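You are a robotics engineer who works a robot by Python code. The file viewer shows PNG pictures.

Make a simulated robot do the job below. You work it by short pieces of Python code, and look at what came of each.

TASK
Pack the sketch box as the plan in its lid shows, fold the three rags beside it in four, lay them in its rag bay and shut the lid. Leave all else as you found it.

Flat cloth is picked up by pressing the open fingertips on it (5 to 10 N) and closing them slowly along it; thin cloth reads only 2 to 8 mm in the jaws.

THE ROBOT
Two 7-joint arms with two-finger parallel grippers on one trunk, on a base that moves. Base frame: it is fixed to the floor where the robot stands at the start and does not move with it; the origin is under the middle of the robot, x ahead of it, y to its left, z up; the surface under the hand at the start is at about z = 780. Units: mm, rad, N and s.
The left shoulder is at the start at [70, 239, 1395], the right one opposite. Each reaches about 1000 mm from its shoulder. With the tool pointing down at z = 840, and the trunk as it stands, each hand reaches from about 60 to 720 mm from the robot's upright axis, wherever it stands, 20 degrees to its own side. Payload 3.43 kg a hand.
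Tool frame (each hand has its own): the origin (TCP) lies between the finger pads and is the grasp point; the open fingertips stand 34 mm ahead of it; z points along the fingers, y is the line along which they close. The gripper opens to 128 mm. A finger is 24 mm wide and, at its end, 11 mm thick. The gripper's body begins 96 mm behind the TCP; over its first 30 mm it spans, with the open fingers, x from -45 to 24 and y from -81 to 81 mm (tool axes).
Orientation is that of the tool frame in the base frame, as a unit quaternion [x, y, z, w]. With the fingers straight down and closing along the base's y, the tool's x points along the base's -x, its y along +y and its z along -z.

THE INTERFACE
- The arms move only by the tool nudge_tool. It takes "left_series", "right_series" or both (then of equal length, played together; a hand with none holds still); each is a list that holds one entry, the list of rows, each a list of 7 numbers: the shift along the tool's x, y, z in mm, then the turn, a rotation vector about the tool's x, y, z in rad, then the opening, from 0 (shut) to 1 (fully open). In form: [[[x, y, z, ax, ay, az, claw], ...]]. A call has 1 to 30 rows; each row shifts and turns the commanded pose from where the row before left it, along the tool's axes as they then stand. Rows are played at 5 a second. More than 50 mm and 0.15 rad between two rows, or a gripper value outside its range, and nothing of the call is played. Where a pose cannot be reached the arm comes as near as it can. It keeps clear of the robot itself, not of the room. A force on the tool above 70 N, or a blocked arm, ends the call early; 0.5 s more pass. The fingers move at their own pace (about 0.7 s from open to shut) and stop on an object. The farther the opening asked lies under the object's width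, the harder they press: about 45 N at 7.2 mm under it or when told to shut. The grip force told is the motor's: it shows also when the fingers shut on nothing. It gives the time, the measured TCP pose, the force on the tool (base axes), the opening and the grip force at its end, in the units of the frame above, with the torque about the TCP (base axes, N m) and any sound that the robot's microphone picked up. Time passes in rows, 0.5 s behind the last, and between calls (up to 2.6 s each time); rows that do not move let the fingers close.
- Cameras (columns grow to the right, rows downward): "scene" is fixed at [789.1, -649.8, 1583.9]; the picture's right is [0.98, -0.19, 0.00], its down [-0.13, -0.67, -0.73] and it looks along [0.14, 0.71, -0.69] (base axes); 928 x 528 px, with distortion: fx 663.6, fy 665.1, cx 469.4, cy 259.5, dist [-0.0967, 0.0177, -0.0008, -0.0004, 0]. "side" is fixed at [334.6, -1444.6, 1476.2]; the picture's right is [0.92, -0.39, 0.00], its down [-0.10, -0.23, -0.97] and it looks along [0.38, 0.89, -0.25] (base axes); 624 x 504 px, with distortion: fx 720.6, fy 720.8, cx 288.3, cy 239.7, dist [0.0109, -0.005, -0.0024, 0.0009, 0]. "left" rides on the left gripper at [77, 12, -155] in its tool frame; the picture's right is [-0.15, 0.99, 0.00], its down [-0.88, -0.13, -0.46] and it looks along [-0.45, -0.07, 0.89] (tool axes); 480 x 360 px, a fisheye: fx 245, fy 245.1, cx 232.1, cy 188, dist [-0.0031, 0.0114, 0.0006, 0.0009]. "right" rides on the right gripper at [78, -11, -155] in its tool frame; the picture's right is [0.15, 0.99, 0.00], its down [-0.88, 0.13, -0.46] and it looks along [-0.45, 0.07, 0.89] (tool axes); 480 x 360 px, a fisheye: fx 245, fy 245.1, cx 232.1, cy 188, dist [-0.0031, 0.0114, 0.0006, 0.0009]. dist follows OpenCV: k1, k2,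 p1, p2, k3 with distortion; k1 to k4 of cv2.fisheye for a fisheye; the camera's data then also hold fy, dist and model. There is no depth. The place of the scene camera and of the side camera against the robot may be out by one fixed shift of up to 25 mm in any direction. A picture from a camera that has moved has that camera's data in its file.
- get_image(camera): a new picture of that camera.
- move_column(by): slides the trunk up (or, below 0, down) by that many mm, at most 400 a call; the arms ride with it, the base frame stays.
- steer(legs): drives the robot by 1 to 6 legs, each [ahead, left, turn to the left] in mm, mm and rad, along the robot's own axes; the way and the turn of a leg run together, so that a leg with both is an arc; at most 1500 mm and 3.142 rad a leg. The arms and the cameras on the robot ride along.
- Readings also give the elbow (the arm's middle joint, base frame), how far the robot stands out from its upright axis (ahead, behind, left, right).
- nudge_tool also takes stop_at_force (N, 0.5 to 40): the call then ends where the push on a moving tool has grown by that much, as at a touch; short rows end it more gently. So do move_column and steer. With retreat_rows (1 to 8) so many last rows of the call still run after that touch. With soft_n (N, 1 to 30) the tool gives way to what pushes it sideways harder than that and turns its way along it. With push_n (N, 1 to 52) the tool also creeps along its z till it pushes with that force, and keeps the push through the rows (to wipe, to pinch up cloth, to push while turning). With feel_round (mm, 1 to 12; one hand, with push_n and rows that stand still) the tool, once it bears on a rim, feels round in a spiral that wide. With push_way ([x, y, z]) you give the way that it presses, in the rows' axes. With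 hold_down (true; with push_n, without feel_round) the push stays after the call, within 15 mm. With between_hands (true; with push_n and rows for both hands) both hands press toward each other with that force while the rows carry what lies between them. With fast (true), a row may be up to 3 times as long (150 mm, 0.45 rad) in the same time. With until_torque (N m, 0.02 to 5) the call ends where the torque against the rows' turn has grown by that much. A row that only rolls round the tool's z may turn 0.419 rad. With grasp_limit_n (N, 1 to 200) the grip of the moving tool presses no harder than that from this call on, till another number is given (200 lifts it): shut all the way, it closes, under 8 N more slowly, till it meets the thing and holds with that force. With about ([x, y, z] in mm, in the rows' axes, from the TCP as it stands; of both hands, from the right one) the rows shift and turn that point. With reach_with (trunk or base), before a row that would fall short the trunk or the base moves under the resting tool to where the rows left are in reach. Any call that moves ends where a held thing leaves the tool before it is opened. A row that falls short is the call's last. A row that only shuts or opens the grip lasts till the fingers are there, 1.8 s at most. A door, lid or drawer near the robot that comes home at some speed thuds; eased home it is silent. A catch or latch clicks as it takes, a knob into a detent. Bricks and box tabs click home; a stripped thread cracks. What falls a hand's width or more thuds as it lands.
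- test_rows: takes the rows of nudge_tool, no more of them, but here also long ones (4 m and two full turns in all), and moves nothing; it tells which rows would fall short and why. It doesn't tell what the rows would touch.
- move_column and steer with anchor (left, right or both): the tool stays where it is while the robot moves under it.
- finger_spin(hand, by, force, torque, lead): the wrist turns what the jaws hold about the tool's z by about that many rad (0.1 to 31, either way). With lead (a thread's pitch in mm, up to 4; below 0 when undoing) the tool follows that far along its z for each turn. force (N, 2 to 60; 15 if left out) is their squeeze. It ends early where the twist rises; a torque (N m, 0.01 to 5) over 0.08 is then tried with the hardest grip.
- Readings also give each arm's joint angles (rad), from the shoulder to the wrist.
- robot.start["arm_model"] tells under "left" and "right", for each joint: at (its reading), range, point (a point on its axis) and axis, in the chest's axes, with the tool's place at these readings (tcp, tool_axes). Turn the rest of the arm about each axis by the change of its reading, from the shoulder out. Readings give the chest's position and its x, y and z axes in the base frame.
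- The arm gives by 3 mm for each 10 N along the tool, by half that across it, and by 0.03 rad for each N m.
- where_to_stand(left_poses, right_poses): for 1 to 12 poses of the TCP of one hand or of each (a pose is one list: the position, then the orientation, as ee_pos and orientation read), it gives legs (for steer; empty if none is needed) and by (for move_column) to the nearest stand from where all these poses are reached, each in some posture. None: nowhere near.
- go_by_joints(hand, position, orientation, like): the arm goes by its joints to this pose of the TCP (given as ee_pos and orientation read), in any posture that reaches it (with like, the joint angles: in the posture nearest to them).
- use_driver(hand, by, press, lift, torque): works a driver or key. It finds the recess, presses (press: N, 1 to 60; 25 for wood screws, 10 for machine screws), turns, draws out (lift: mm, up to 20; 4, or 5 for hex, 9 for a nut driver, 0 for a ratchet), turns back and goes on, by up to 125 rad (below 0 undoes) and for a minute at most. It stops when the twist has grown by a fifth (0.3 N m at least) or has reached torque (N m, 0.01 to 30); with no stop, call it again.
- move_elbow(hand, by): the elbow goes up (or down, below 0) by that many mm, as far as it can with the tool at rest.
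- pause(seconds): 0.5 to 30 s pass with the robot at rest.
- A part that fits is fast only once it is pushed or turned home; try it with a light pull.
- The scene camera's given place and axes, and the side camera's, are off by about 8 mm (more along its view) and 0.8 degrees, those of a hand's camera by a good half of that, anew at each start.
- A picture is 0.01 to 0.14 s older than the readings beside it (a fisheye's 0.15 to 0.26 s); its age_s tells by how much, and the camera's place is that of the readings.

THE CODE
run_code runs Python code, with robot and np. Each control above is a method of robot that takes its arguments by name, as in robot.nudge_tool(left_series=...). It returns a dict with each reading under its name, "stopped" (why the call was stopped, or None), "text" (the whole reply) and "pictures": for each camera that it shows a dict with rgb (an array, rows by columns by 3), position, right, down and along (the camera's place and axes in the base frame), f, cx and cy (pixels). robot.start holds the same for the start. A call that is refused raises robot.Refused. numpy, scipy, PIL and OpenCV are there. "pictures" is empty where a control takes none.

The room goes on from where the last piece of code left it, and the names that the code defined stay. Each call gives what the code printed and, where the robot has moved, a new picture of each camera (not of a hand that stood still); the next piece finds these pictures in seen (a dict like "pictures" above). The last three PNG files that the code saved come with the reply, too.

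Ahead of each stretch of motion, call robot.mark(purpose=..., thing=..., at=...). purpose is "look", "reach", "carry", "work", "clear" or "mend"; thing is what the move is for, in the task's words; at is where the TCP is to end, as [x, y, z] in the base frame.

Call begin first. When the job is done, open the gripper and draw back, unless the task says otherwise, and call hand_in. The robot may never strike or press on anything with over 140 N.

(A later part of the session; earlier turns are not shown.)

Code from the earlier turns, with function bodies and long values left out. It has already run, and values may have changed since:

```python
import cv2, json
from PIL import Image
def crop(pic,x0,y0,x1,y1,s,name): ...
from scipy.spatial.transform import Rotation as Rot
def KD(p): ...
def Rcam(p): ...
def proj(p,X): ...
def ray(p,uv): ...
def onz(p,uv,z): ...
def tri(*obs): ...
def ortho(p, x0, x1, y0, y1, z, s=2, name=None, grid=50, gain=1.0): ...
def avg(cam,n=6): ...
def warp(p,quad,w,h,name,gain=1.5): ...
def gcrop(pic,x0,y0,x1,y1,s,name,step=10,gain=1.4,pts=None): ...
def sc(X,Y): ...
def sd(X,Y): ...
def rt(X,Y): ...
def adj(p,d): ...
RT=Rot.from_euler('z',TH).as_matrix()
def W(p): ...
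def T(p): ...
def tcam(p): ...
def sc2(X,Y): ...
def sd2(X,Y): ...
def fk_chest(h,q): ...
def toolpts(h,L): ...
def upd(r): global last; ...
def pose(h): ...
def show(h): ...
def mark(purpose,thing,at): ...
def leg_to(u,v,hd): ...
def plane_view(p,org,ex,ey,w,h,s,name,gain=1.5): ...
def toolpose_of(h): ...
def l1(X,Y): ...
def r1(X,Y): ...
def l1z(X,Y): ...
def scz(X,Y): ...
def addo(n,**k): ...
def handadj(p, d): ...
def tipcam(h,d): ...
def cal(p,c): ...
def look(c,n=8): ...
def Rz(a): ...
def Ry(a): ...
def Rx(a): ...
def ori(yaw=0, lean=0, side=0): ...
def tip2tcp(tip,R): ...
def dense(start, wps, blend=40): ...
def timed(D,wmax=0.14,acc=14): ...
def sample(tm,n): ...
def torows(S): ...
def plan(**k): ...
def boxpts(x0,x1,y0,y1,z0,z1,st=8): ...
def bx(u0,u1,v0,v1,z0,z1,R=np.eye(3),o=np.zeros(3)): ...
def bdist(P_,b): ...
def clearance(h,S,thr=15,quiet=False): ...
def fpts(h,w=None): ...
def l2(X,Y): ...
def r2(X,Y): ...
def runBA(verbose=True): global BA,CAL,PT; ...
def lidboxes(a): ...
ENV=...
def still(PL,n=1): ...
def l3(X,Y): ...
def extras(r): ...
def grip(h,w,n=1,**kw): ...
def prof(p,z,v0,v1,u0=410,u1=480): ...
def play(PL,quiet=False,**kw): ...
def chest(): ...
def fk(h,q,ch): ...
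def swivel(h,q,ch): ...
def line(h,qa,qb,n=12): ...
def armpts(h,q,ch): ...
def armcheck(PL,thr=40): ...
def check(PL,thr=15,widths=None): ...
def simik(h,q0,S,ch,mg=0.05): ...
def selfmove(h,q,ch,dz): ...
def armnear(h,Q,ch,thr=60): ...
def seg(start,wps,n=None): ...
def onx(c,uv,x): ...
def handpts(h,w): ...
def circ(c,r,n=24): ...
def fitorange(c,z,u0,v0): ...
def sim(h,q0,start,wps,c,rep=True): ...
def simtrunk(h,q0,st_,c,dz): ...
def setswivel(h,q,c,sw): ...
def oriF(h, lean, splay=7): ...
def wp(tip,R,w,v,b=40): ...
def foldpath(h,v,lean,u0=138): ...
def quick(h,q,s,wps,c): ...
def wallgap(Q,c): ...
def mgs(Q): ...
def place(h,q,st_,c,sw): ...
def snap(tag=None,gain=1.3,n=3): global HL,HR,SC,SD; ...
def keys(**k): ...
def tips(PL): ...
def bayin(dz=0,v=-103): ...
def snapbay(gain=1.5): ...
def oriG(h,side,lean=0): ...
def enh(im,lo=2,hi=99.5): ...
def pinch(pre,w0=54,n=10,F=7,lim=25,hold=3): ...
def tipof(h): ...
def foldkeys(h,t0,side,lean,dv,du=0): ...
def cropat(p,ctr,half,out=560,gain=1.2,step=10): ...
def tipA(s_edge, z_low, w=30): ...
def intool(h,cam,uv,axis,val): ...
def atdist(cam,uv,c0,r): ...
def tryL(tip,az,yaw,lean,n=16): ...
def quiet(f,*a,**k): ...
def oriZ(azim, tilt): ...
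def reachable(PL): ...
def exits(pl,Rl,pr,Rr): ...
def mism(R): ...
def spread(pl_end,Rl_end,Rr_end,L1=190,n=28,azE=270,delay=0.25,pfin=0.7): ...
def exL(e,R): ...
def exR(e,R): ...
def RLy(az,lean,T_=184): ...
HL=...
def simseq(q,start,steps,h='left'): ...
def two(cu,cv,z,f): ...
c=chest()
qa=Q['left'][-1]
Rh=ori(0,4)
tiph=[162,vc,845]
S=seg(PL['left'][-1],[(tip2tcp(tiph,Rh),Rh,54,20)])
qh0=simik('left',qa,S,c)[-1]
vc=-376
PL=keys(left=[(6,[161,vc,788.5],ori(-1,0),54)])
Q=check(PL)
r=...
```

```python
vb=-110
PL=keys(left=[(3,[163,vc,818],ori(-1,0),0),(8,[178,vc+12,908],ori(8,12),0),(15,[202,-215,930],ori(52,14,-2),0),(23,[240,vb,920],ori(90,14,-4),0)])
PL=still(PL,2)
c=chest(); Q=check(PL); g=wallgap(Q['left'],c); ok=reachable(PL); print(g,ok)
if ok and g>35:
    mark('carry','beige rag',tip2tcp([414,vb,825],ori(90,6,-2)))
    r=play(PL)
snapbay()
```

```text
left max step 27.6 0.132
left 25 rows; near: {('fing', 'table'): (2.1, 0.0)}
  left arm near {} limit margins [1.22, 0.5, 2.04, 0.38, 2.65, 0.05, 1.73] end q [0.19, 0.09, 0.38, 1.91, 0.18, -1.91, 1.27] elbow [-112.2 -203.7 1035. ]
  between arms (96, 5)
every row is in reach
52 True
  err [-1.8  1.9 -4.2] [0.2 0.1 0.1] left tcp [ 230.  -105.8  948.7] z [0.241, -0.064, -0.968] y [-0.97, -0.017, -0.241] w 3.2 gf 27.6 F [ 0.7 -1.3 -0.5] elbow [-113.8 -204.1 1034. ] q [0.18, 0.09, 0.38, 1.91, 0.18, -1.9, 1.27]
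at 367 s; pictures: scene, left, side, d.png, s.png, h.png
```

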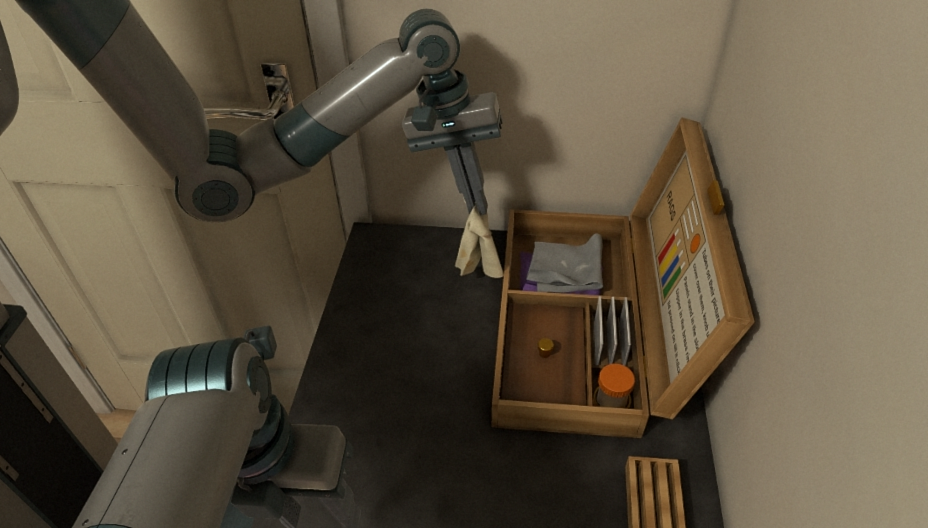

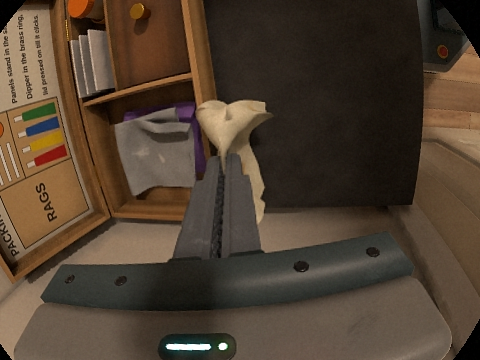

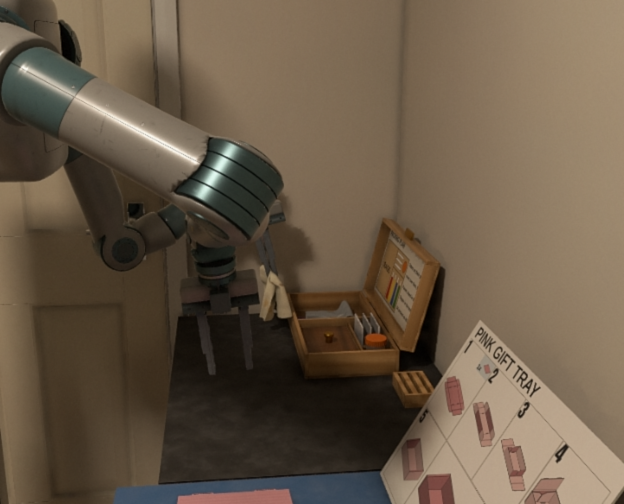

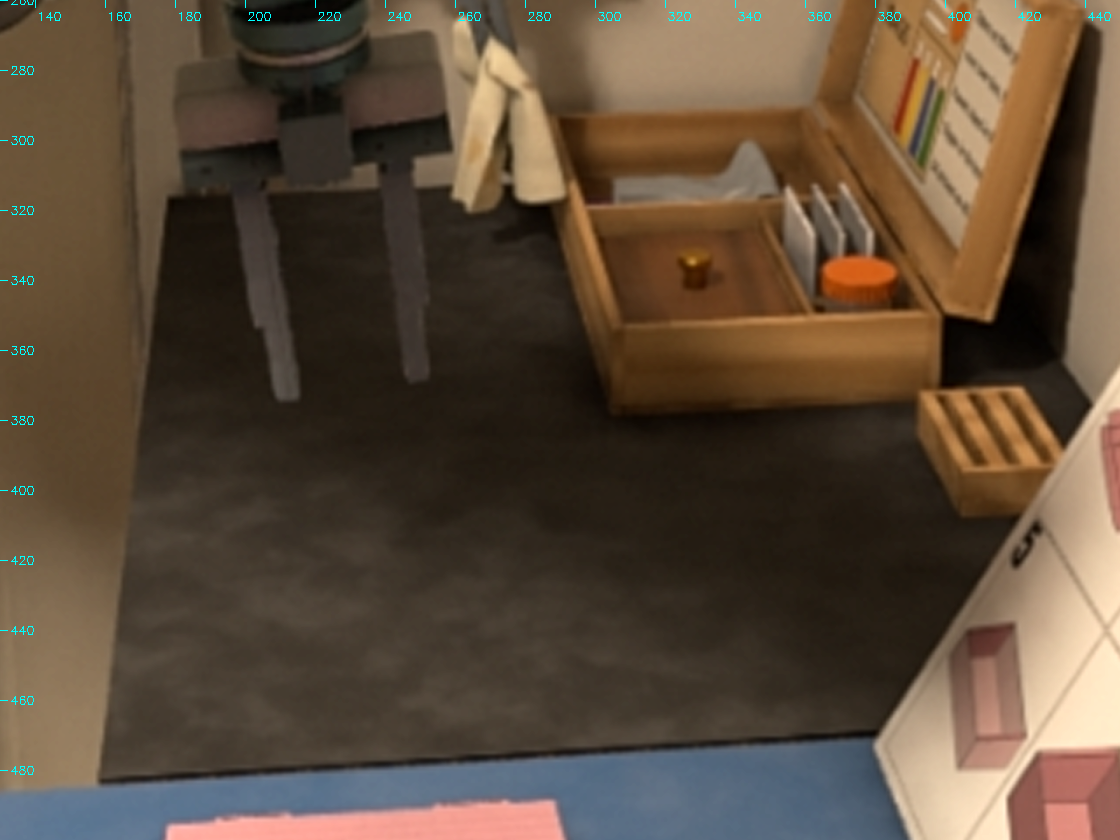

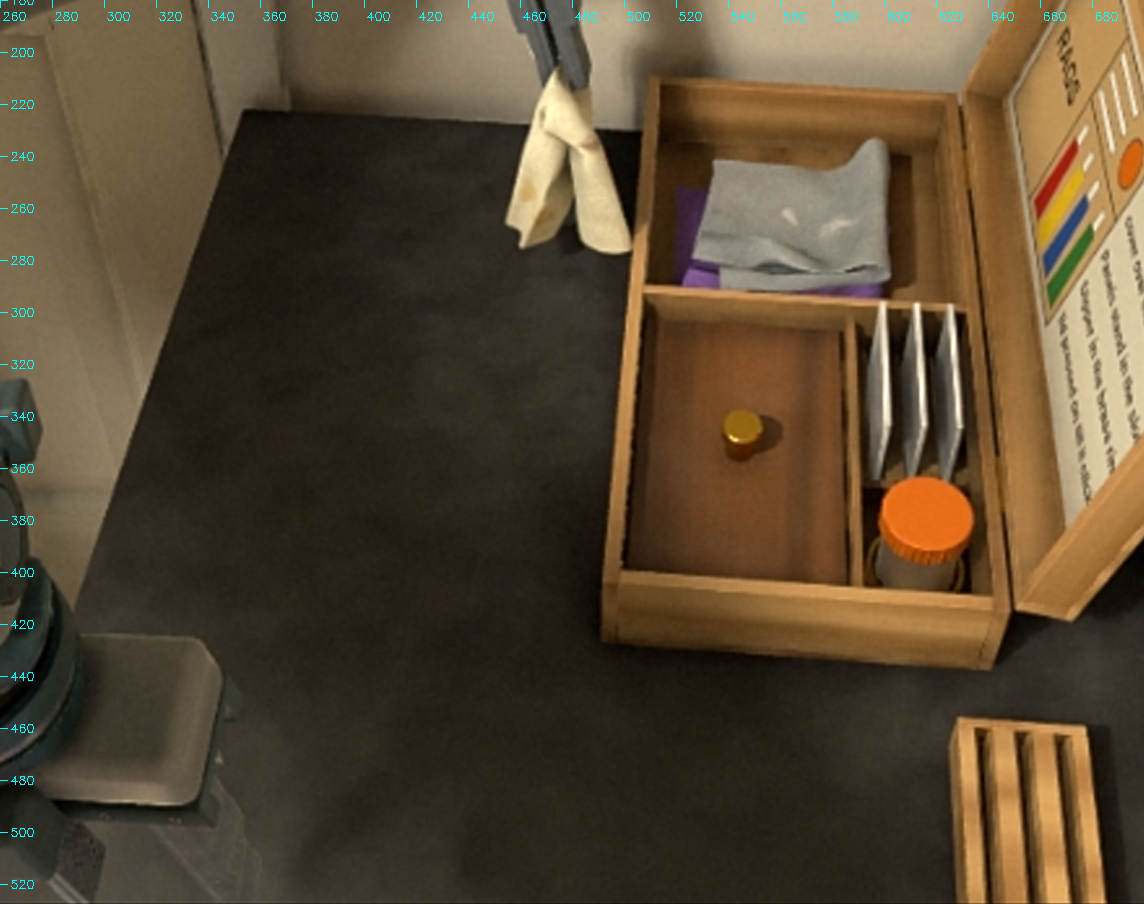

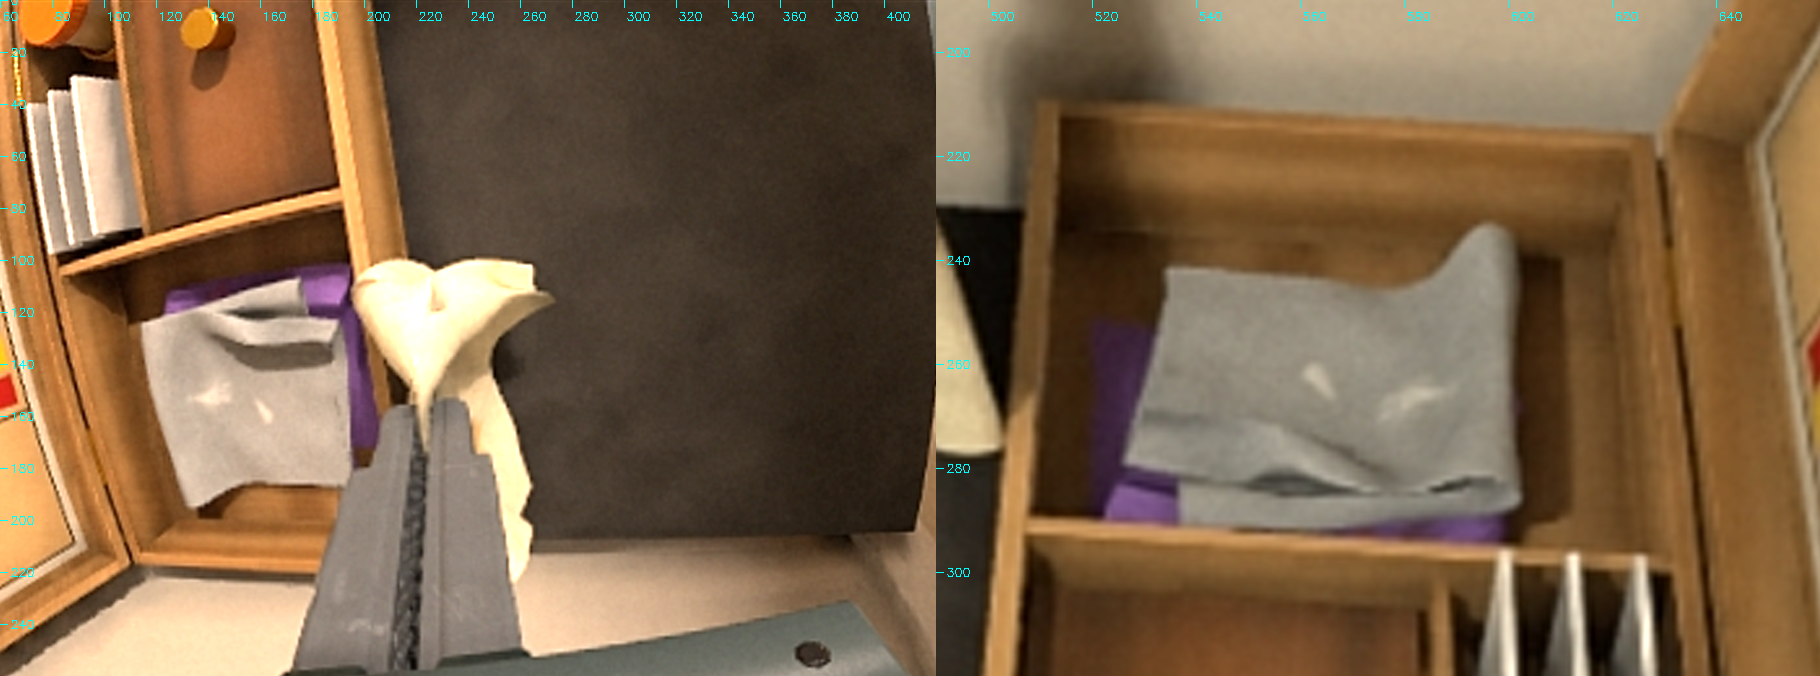

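```python
vb=-109
PL=keys(left=[(4,[305,vb,884],ori(90,12,-4),0),(9,[375,vb,842],ori(90,9,-3),0),(14,[414,vb,824],ori(90,6,-2),0)])
PL=still(PL,2)
c=chest(); Q=check(PL); g=wallgap(Q['left'],c); ok=reachable(PL); print(g,ok)
if ok and g>35:
    r=play(PL)
snapbay()
```

```text
left max step 24.7 0.015
left 16 rows; near: {}
  left arm near {} limit margins [1.33, 0.49, 2.19, 0.6, 2.68, 0.11, 1.7] end q [0.64, 0.14, 0.24, 0.92, 0.03, -1.48, 1.3] elbow [  56.2 -188.  1126.7]
  between arms (264, 11)
every row is in reach
50 True
  err [ 0.4  0.5 -0.8] [-0.2  0.2 -0.1] left tcp [ 410.8 -107.3  857. ] z [0.101, -0.038, -0.994] y [-0.995, -0.002, -0.101] w 3.2 gf 27.9 F [ 1.2  0.1 -0.3] elbow [  58.6 -190.1 1127. ] q [0.64, 0.14, 0.25, 0.92, 0.02, -1.48, 1.29]
at 371 s; pictures: scene, left, side, d.png, s.png, h.png
```

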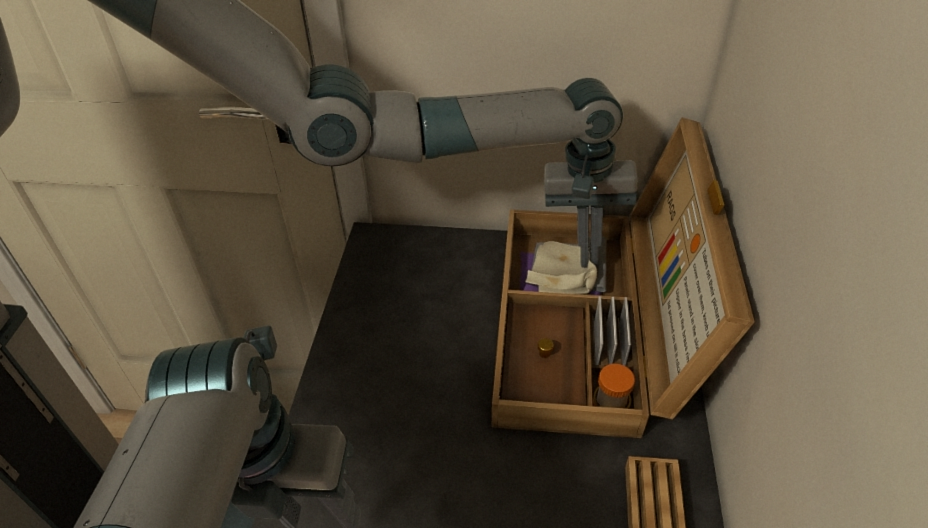

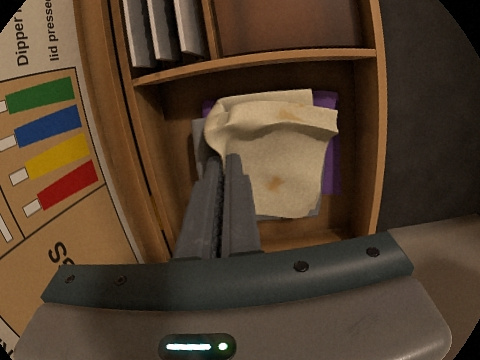

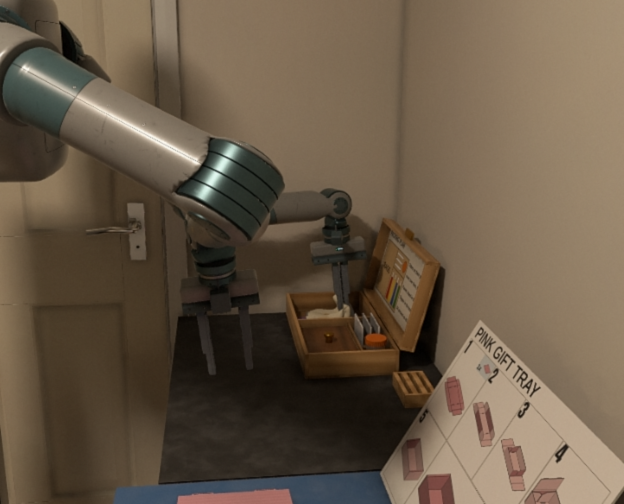

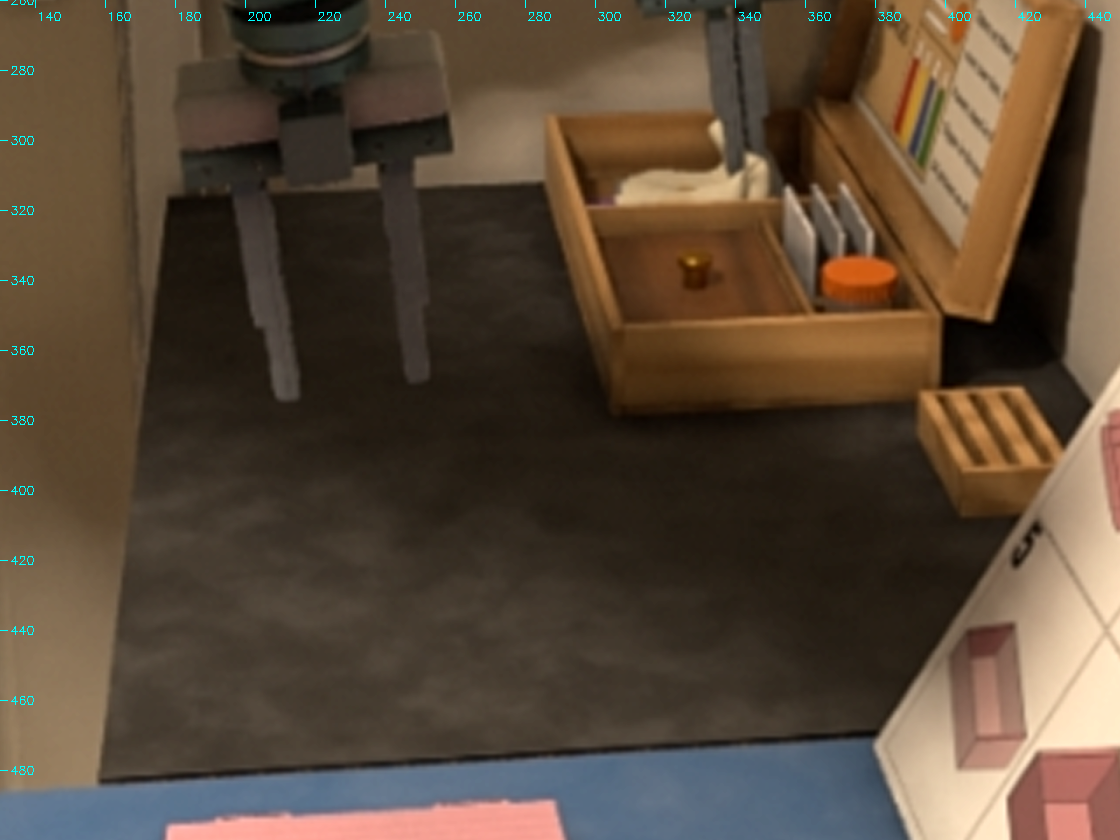

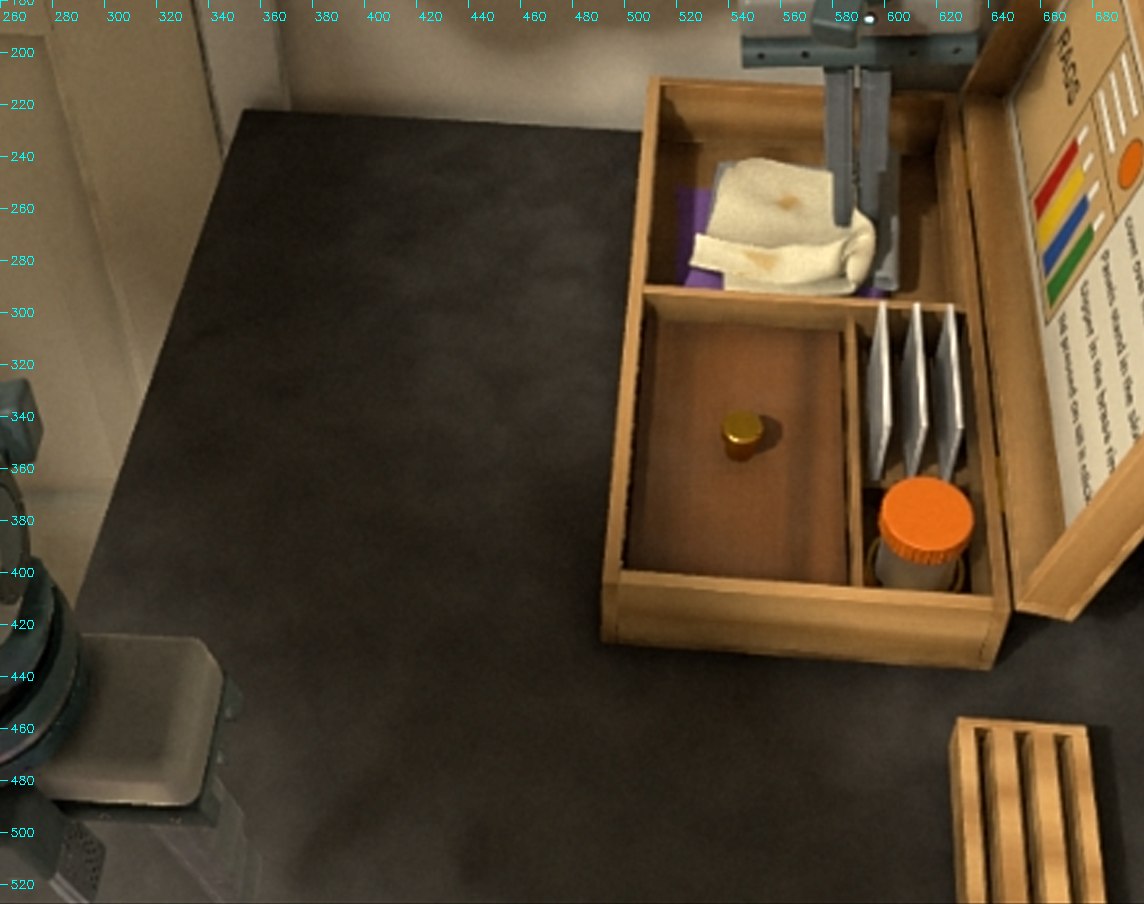

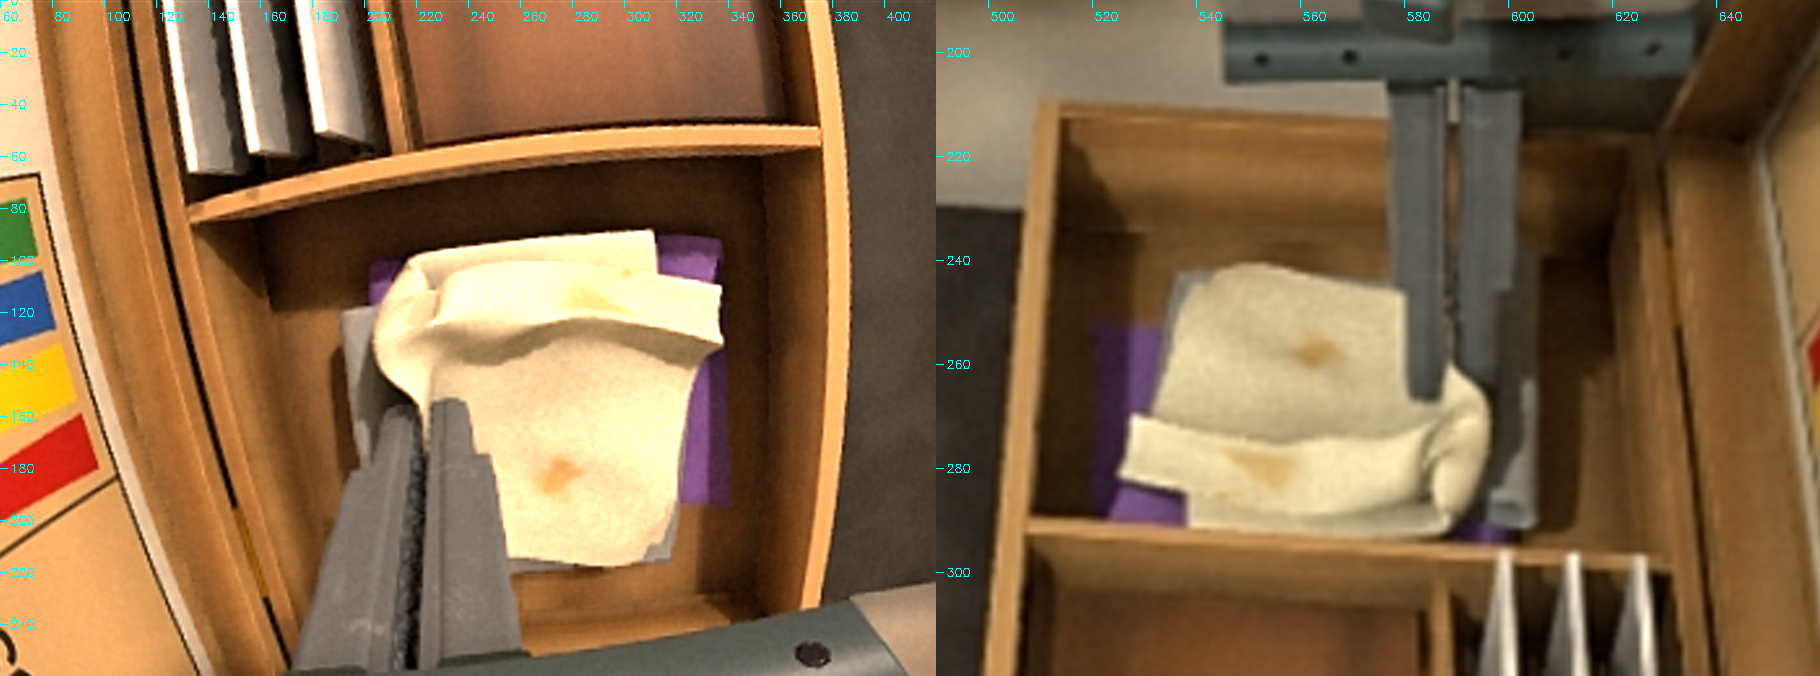

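```python
SC=look('scene',8); SD=look('side',8)
def drawbox(cam,b,img,x0,y0,sc,col):
    pass
a=gcrop(SC,690,160,760,240,11,None,step=10,gain=1.6); b=gcrop(SD,385,210,440,270,14,None,step=10,gain=1.6)
H=min(a.shape[0],b.shape[0]); Image.fromarray(np.hstack([a[:H],b[:H]])).save('tab1.png')
print(ENV.keys())
def lidpt(x,v,z,a=104.5): return Ry(a)@np.array([x,v,z])+np.array([483,0,835.5])
for x in(-201,-210):
  for v in(-222,-172):
    for z in(8,22):
        p=lidpt(x,v,z); print(x,v,z,p.round(1),np.round(proj(SC,p),1),np.round(proj(SD,p),1))
```

```text
dict_keys(['table', 'wallB', 'wallL', 'handle', 'boxF', 'boxB', 'boxR', 'boxL', 'div', 'div2', 'floor', 'rack', 'card', 'lidtop', 'lidF', 'lidB', 'lidR', 'lidL', 'tab', 'q3', 'q2', 'q1', 'cover', 'knob', 'dip'])
-201 -222 8 [ 541.1 -222.  1028.1] [[711.3 213.4]] [[408.5 239.2]]
-201 -222 22 [ 554.6 -222.  1024.6] [[721.4 216.3]] [[414.3 240.5]]
-201 -172 8 [ 541.1 -172.  1028.1] [[705.1 188.8]] [[403.  233.8]]
-201 -172 22 [ 554.6 -172.  1024.6] [[714.9 191.5]] [[408.6 235. ]]
-210 -222 8 [ 543.3 -222.  1036.8] [[714.7 208.1]] [[409.6 235.5]]
-210 -222 22 [ 556.9 -222.  1033.3] [[724.9 211. ]] [[415.4 236.8]]
-210 -172 8 [ 543.3 -172.  1036.8] [[708.4 183.5]] [[404.1 230.1]]
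-210 -172 22 [ 556.9 -172.  1033.3] [[718.2 186.3]] [[409.7 231.4]]
at 371 s; pictures: tab1.png
```

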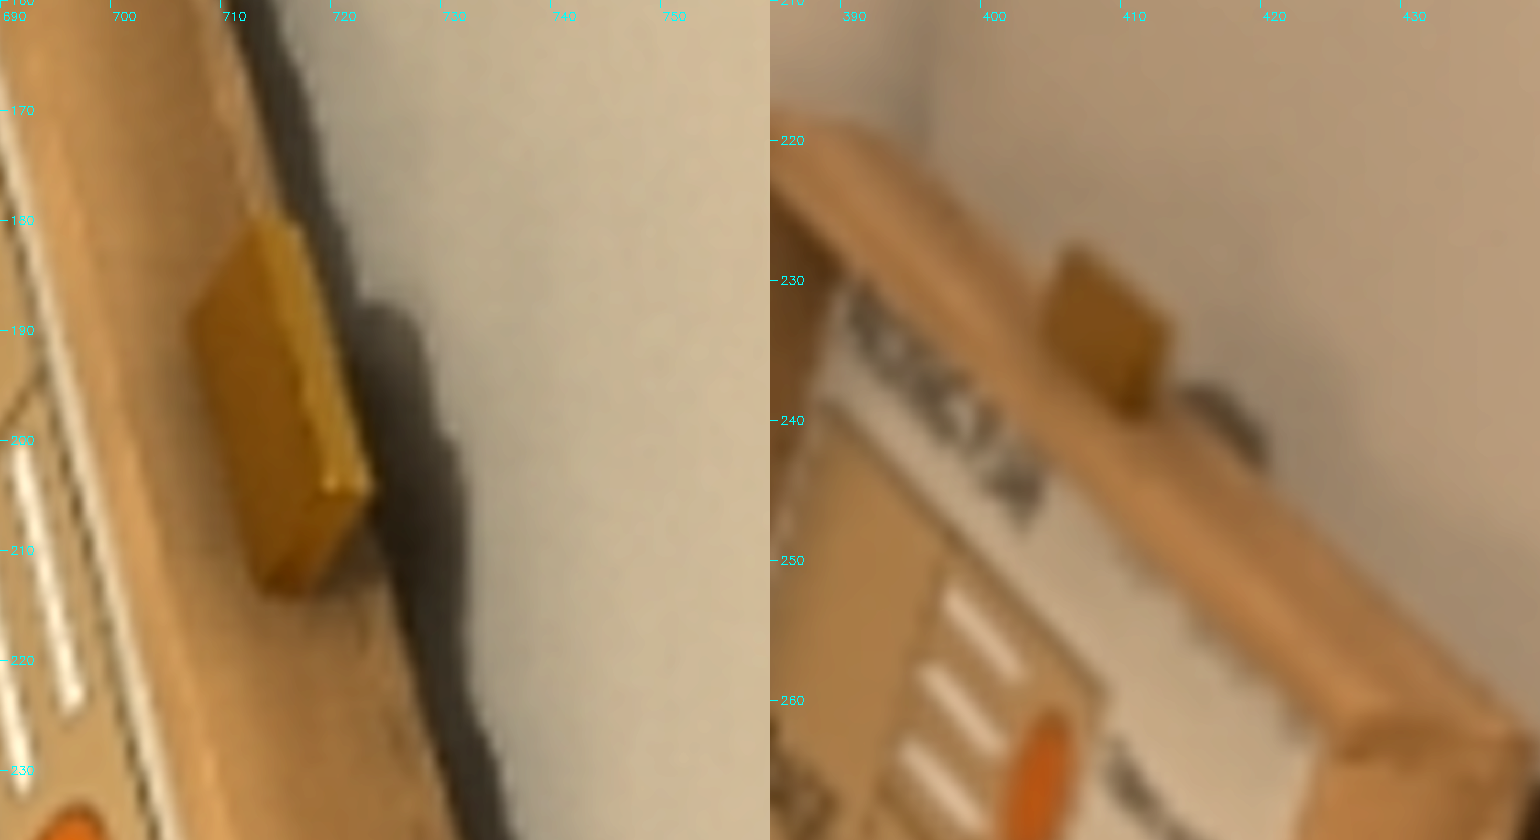

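```python
from scipy.optimize import least_squares
obsS={(0,1,0):(707,188.5),(1,1,0):(713,179.5),(1,0,0):(719.5,204.5),(0,0,0):(713.3,213.5),(1,1,1):(717,180.3),(1,0,1):(724,205),(0,0,1):(717.7,214)}
obsD={(1,1,0):(406,227.3),(0,1,0):(404.2,233.8),(1,0,1):(413.7,233.2),(0,0,1):(411.7,239.8)}
def res(x):
    r=[]
    for cam,ob in((SC,obsS),(SD,obsD)):
        for (i,j,k),uv in ob.items():
            r+=list(proj(cam,lidpt((x[0],x[1])[i],(x[2],x[3])[j],(x[4],x[5])[k]))[0]-uv)
    return np.array(r)
s=least_squares(res,[-201,-217,-222,-172,11,17]); print(s.x.round(1),np.abs(s.fun).max().round(2))
# overlay of the lid model
def overlay(cam,pts,x0,y0,x1,y1,sc,name,gain=1.5):
    im=gcrop(cam,x0,y0,x1,y1,sc,None,step=0,gain=gain).copy()
    for p in pts:
        u=proj(cam,p)[0]; cv2.circle(im,(int((u[0]-x0+0.5)*sc),int((u[1]-y0+0.5)*sc)),3,(0,255,255),-1)
    if name: Image.fromarray(im).save(name)
    return im
P_=[lidpt(x,v,z) for x in(-201,-1) for v in(-394,-3) for z in(0,30)]+[np.array([u,v,z]) for u in(282,482) for v in(-394,-3) for z in(780,835.5)]
overlay(SC,P_,480,100,780,450,3.4,'ov1.png'); overlay(SD,P_,275,205,450,390,6,'ov2.png')
```

```text
[-201.4 -217.1 -221.  -170.7   11.    16.6] 0.48
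at 371 s; pictures: ov1.png, ov2.png
```

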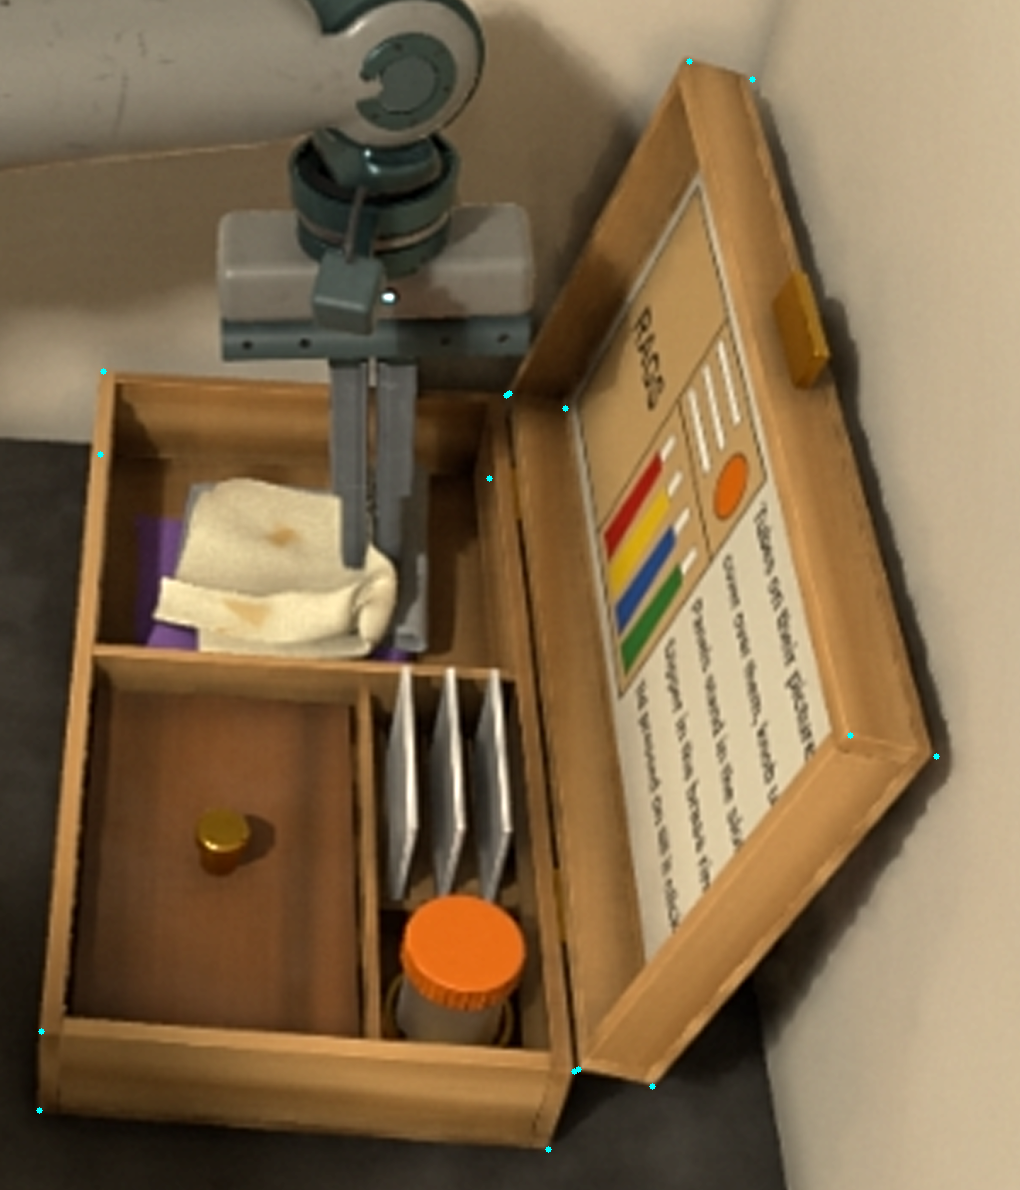

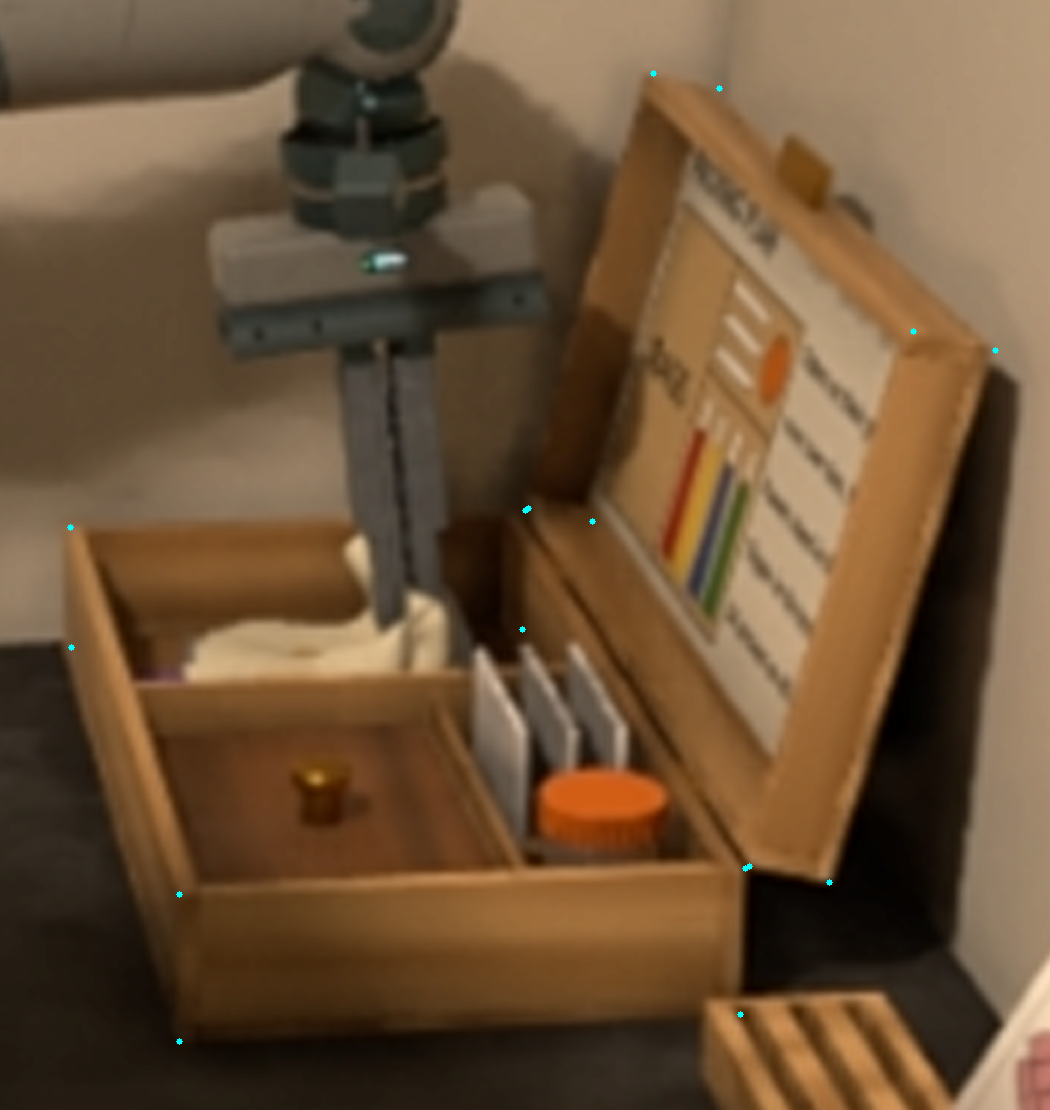

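```python
t0=tipof('left'); vb=t0[1]
PL=keys(left=[(3,[420,vb,822],ori(90,6,-2),16),(6,[431,vb,843],ori(90,7,-2),26),(10,[404,vb-12,895],ori(88,13,-2),44)])
PL=still(PL,1)
c=chest(); Q=check(PL); g=wallgap(Q['left'],c); ok=reachable(PL); print(g,ok)
if ok and g>35:
    mark('clear','beige rag',PL['left'][-1][0])
    r=play(PL)
snapbay()
```

```text
left max step 20.5 0.037
left 11 rows; near: {}
  left arm near {} limit margins [1.68, 0.5, 2.31, 0.84, 2.81, 0.36, 1.71] end q [0.53, 0.1, 0.26, 1.33, 0.05, -1.65, 1.27] elbow [  20.  -202.9 1094.9]
  between arms (254, 10)
every row is in reach
57 True
  err [-0.1  0.   0.1] [-0.2 -0.1  0.2] left tcp [ 396.2 -119.4  928.2] z [0.227, -0.036, -0.973] y [-0.973, 0.022, -0.228] w 44.3 gf 0.1 F [ 1.4 -0.6 -0.7] elbow [  18.8 -200.1 1094. ] q [0.52, 0.11, 0.24, 1.34, 0.07, -1.65, 1.29]
at 373 s; pictures: scene, left, side, d.png, s.png, h.png
```

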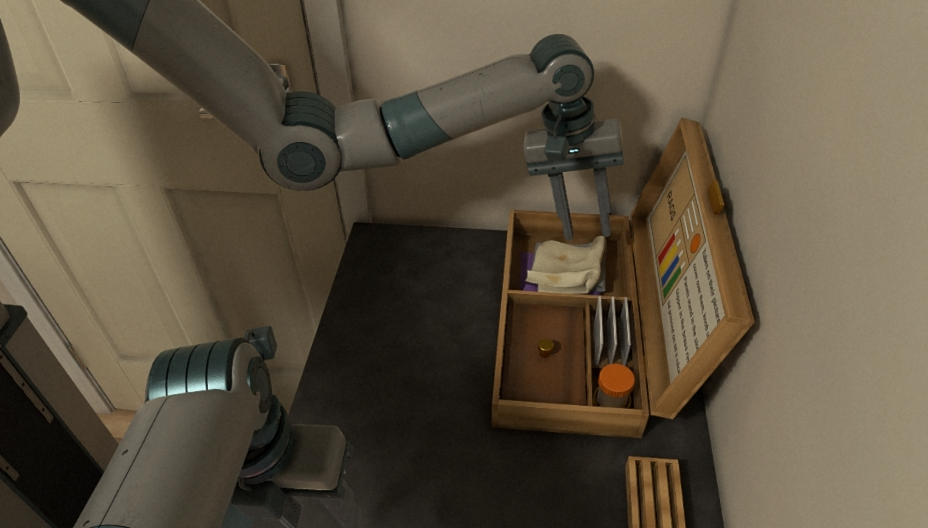

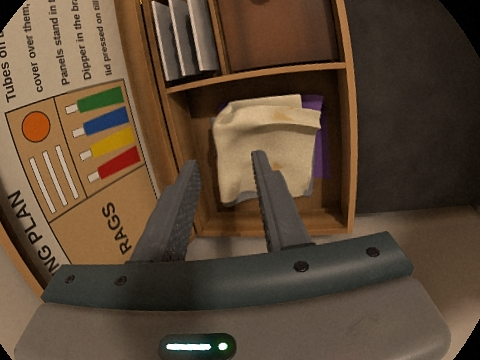

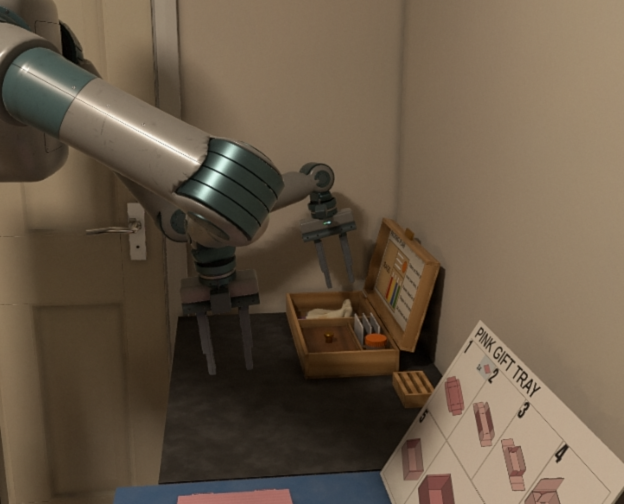

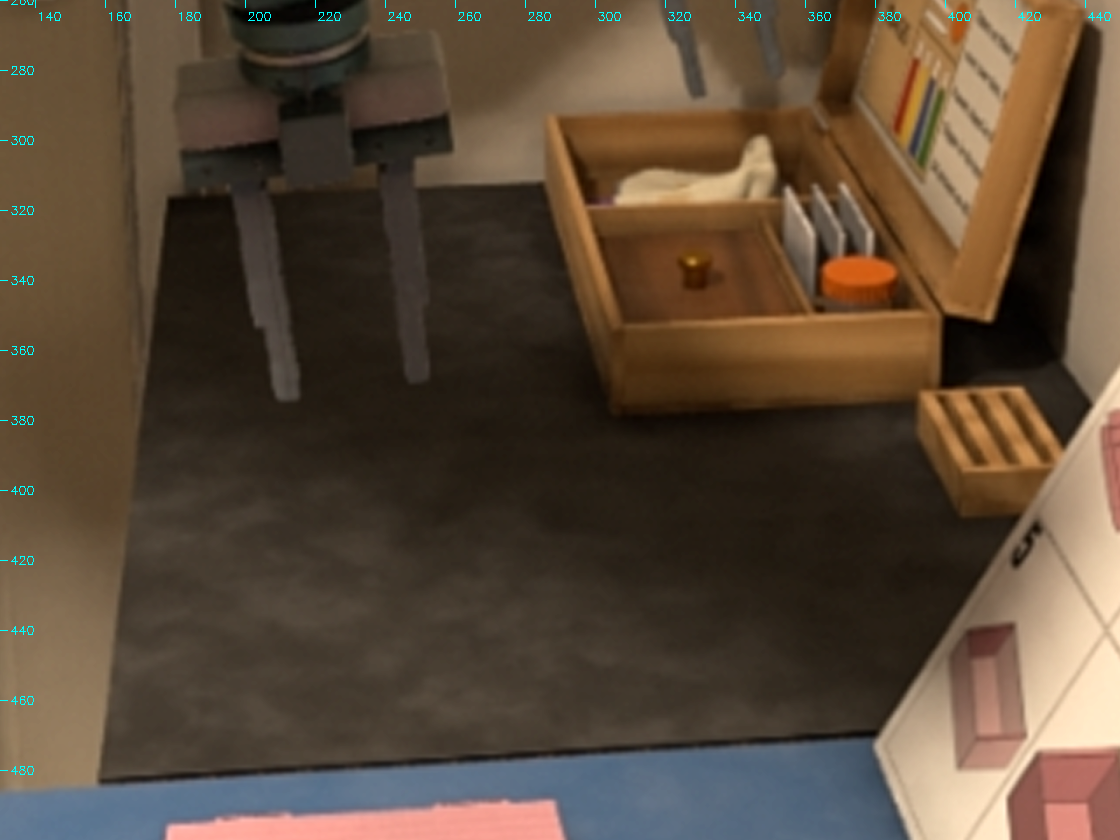

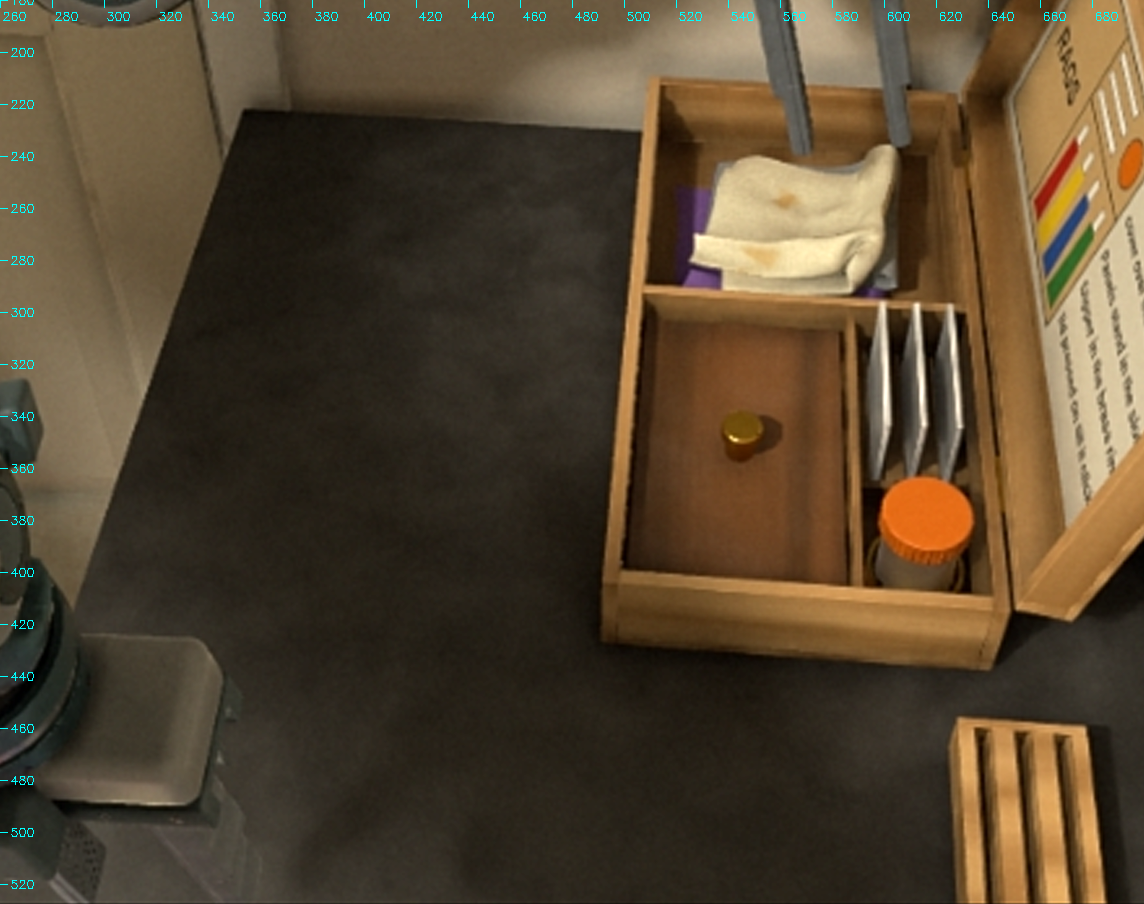

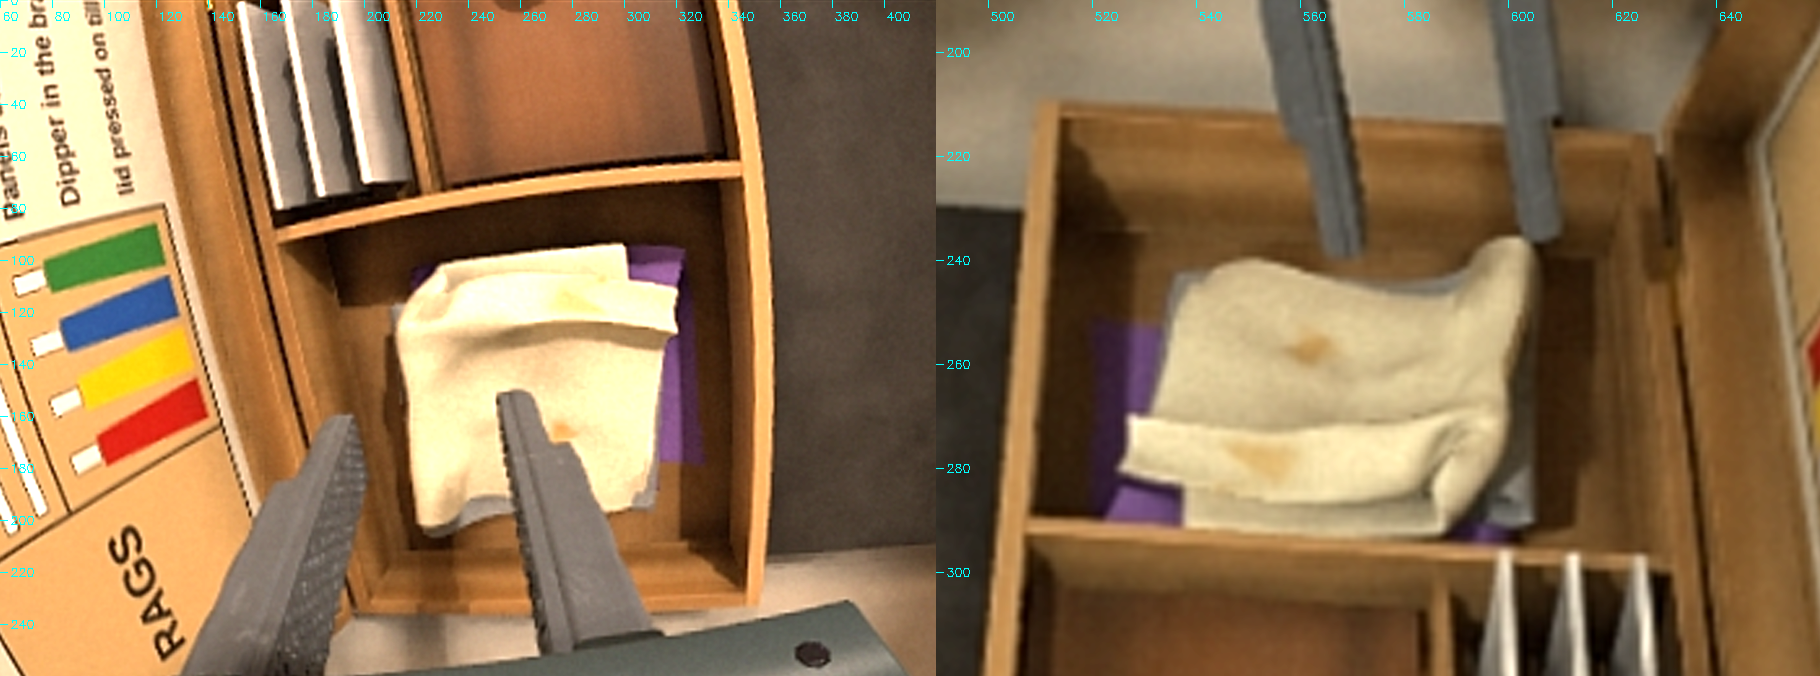

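```python
SC=look('scene',8); SD=look('side',8); HL=look('left',8)
print(tri((SC,(600,236.5)),(SD,(347,299.2)),(HL,(225,198))))
print(tri((SC,(600,236.5)),(SD,(347,299.2))))
for nm,a,b in [('topflap near',(526.8,270),(320,128.5)),('topflap corner',(525,281),(320,110.5)),('lower corner',(537.5,291.5),(299.5,93.5))]:
    print(nm,tri((SC,a),(HL,b)))
gcrop(HL,190,75,340,220,7,'bay_a.png',step=10,gain=1.15)
a=gcrop(SC,510,220,620,305,8,None,step=10,gain=1.3); b=gcrop(SD,290,285,365,325,11.7,None,step=10,gain=1.4)
Wd=min(a.shape[1],b.shape[1]); Image.fromarray(np.vstack([a[:,:Wd],b[:,:Wd]])).save('bay_b.png')
```

```text
(array([433.4, -55.6, 830.3]), [array([0.4, 0.6]), array([ 0.3, -0.4]), array([1.3, 0.2])])
(array([433.4, -51.5, 827.8]), [array([0.1, 0. ]), array([-0., -0.])])
topflap near (array([ 317.9, -125.7,  813.1]), [array([0.8, 0.2]), array([1.2, 0.1])])
topflap corner (array([ 316. , -144.4,  807.1]), [array([0.7, 0.2]), array([1.1, 0.1])])
lower corner (array([ 336.4, -164.6,  806.6]), [array([0.8, 0.1]), array([ 1.1, -0. ])])
at 373 s; pictures: bay_a.png, bay_b.png
```

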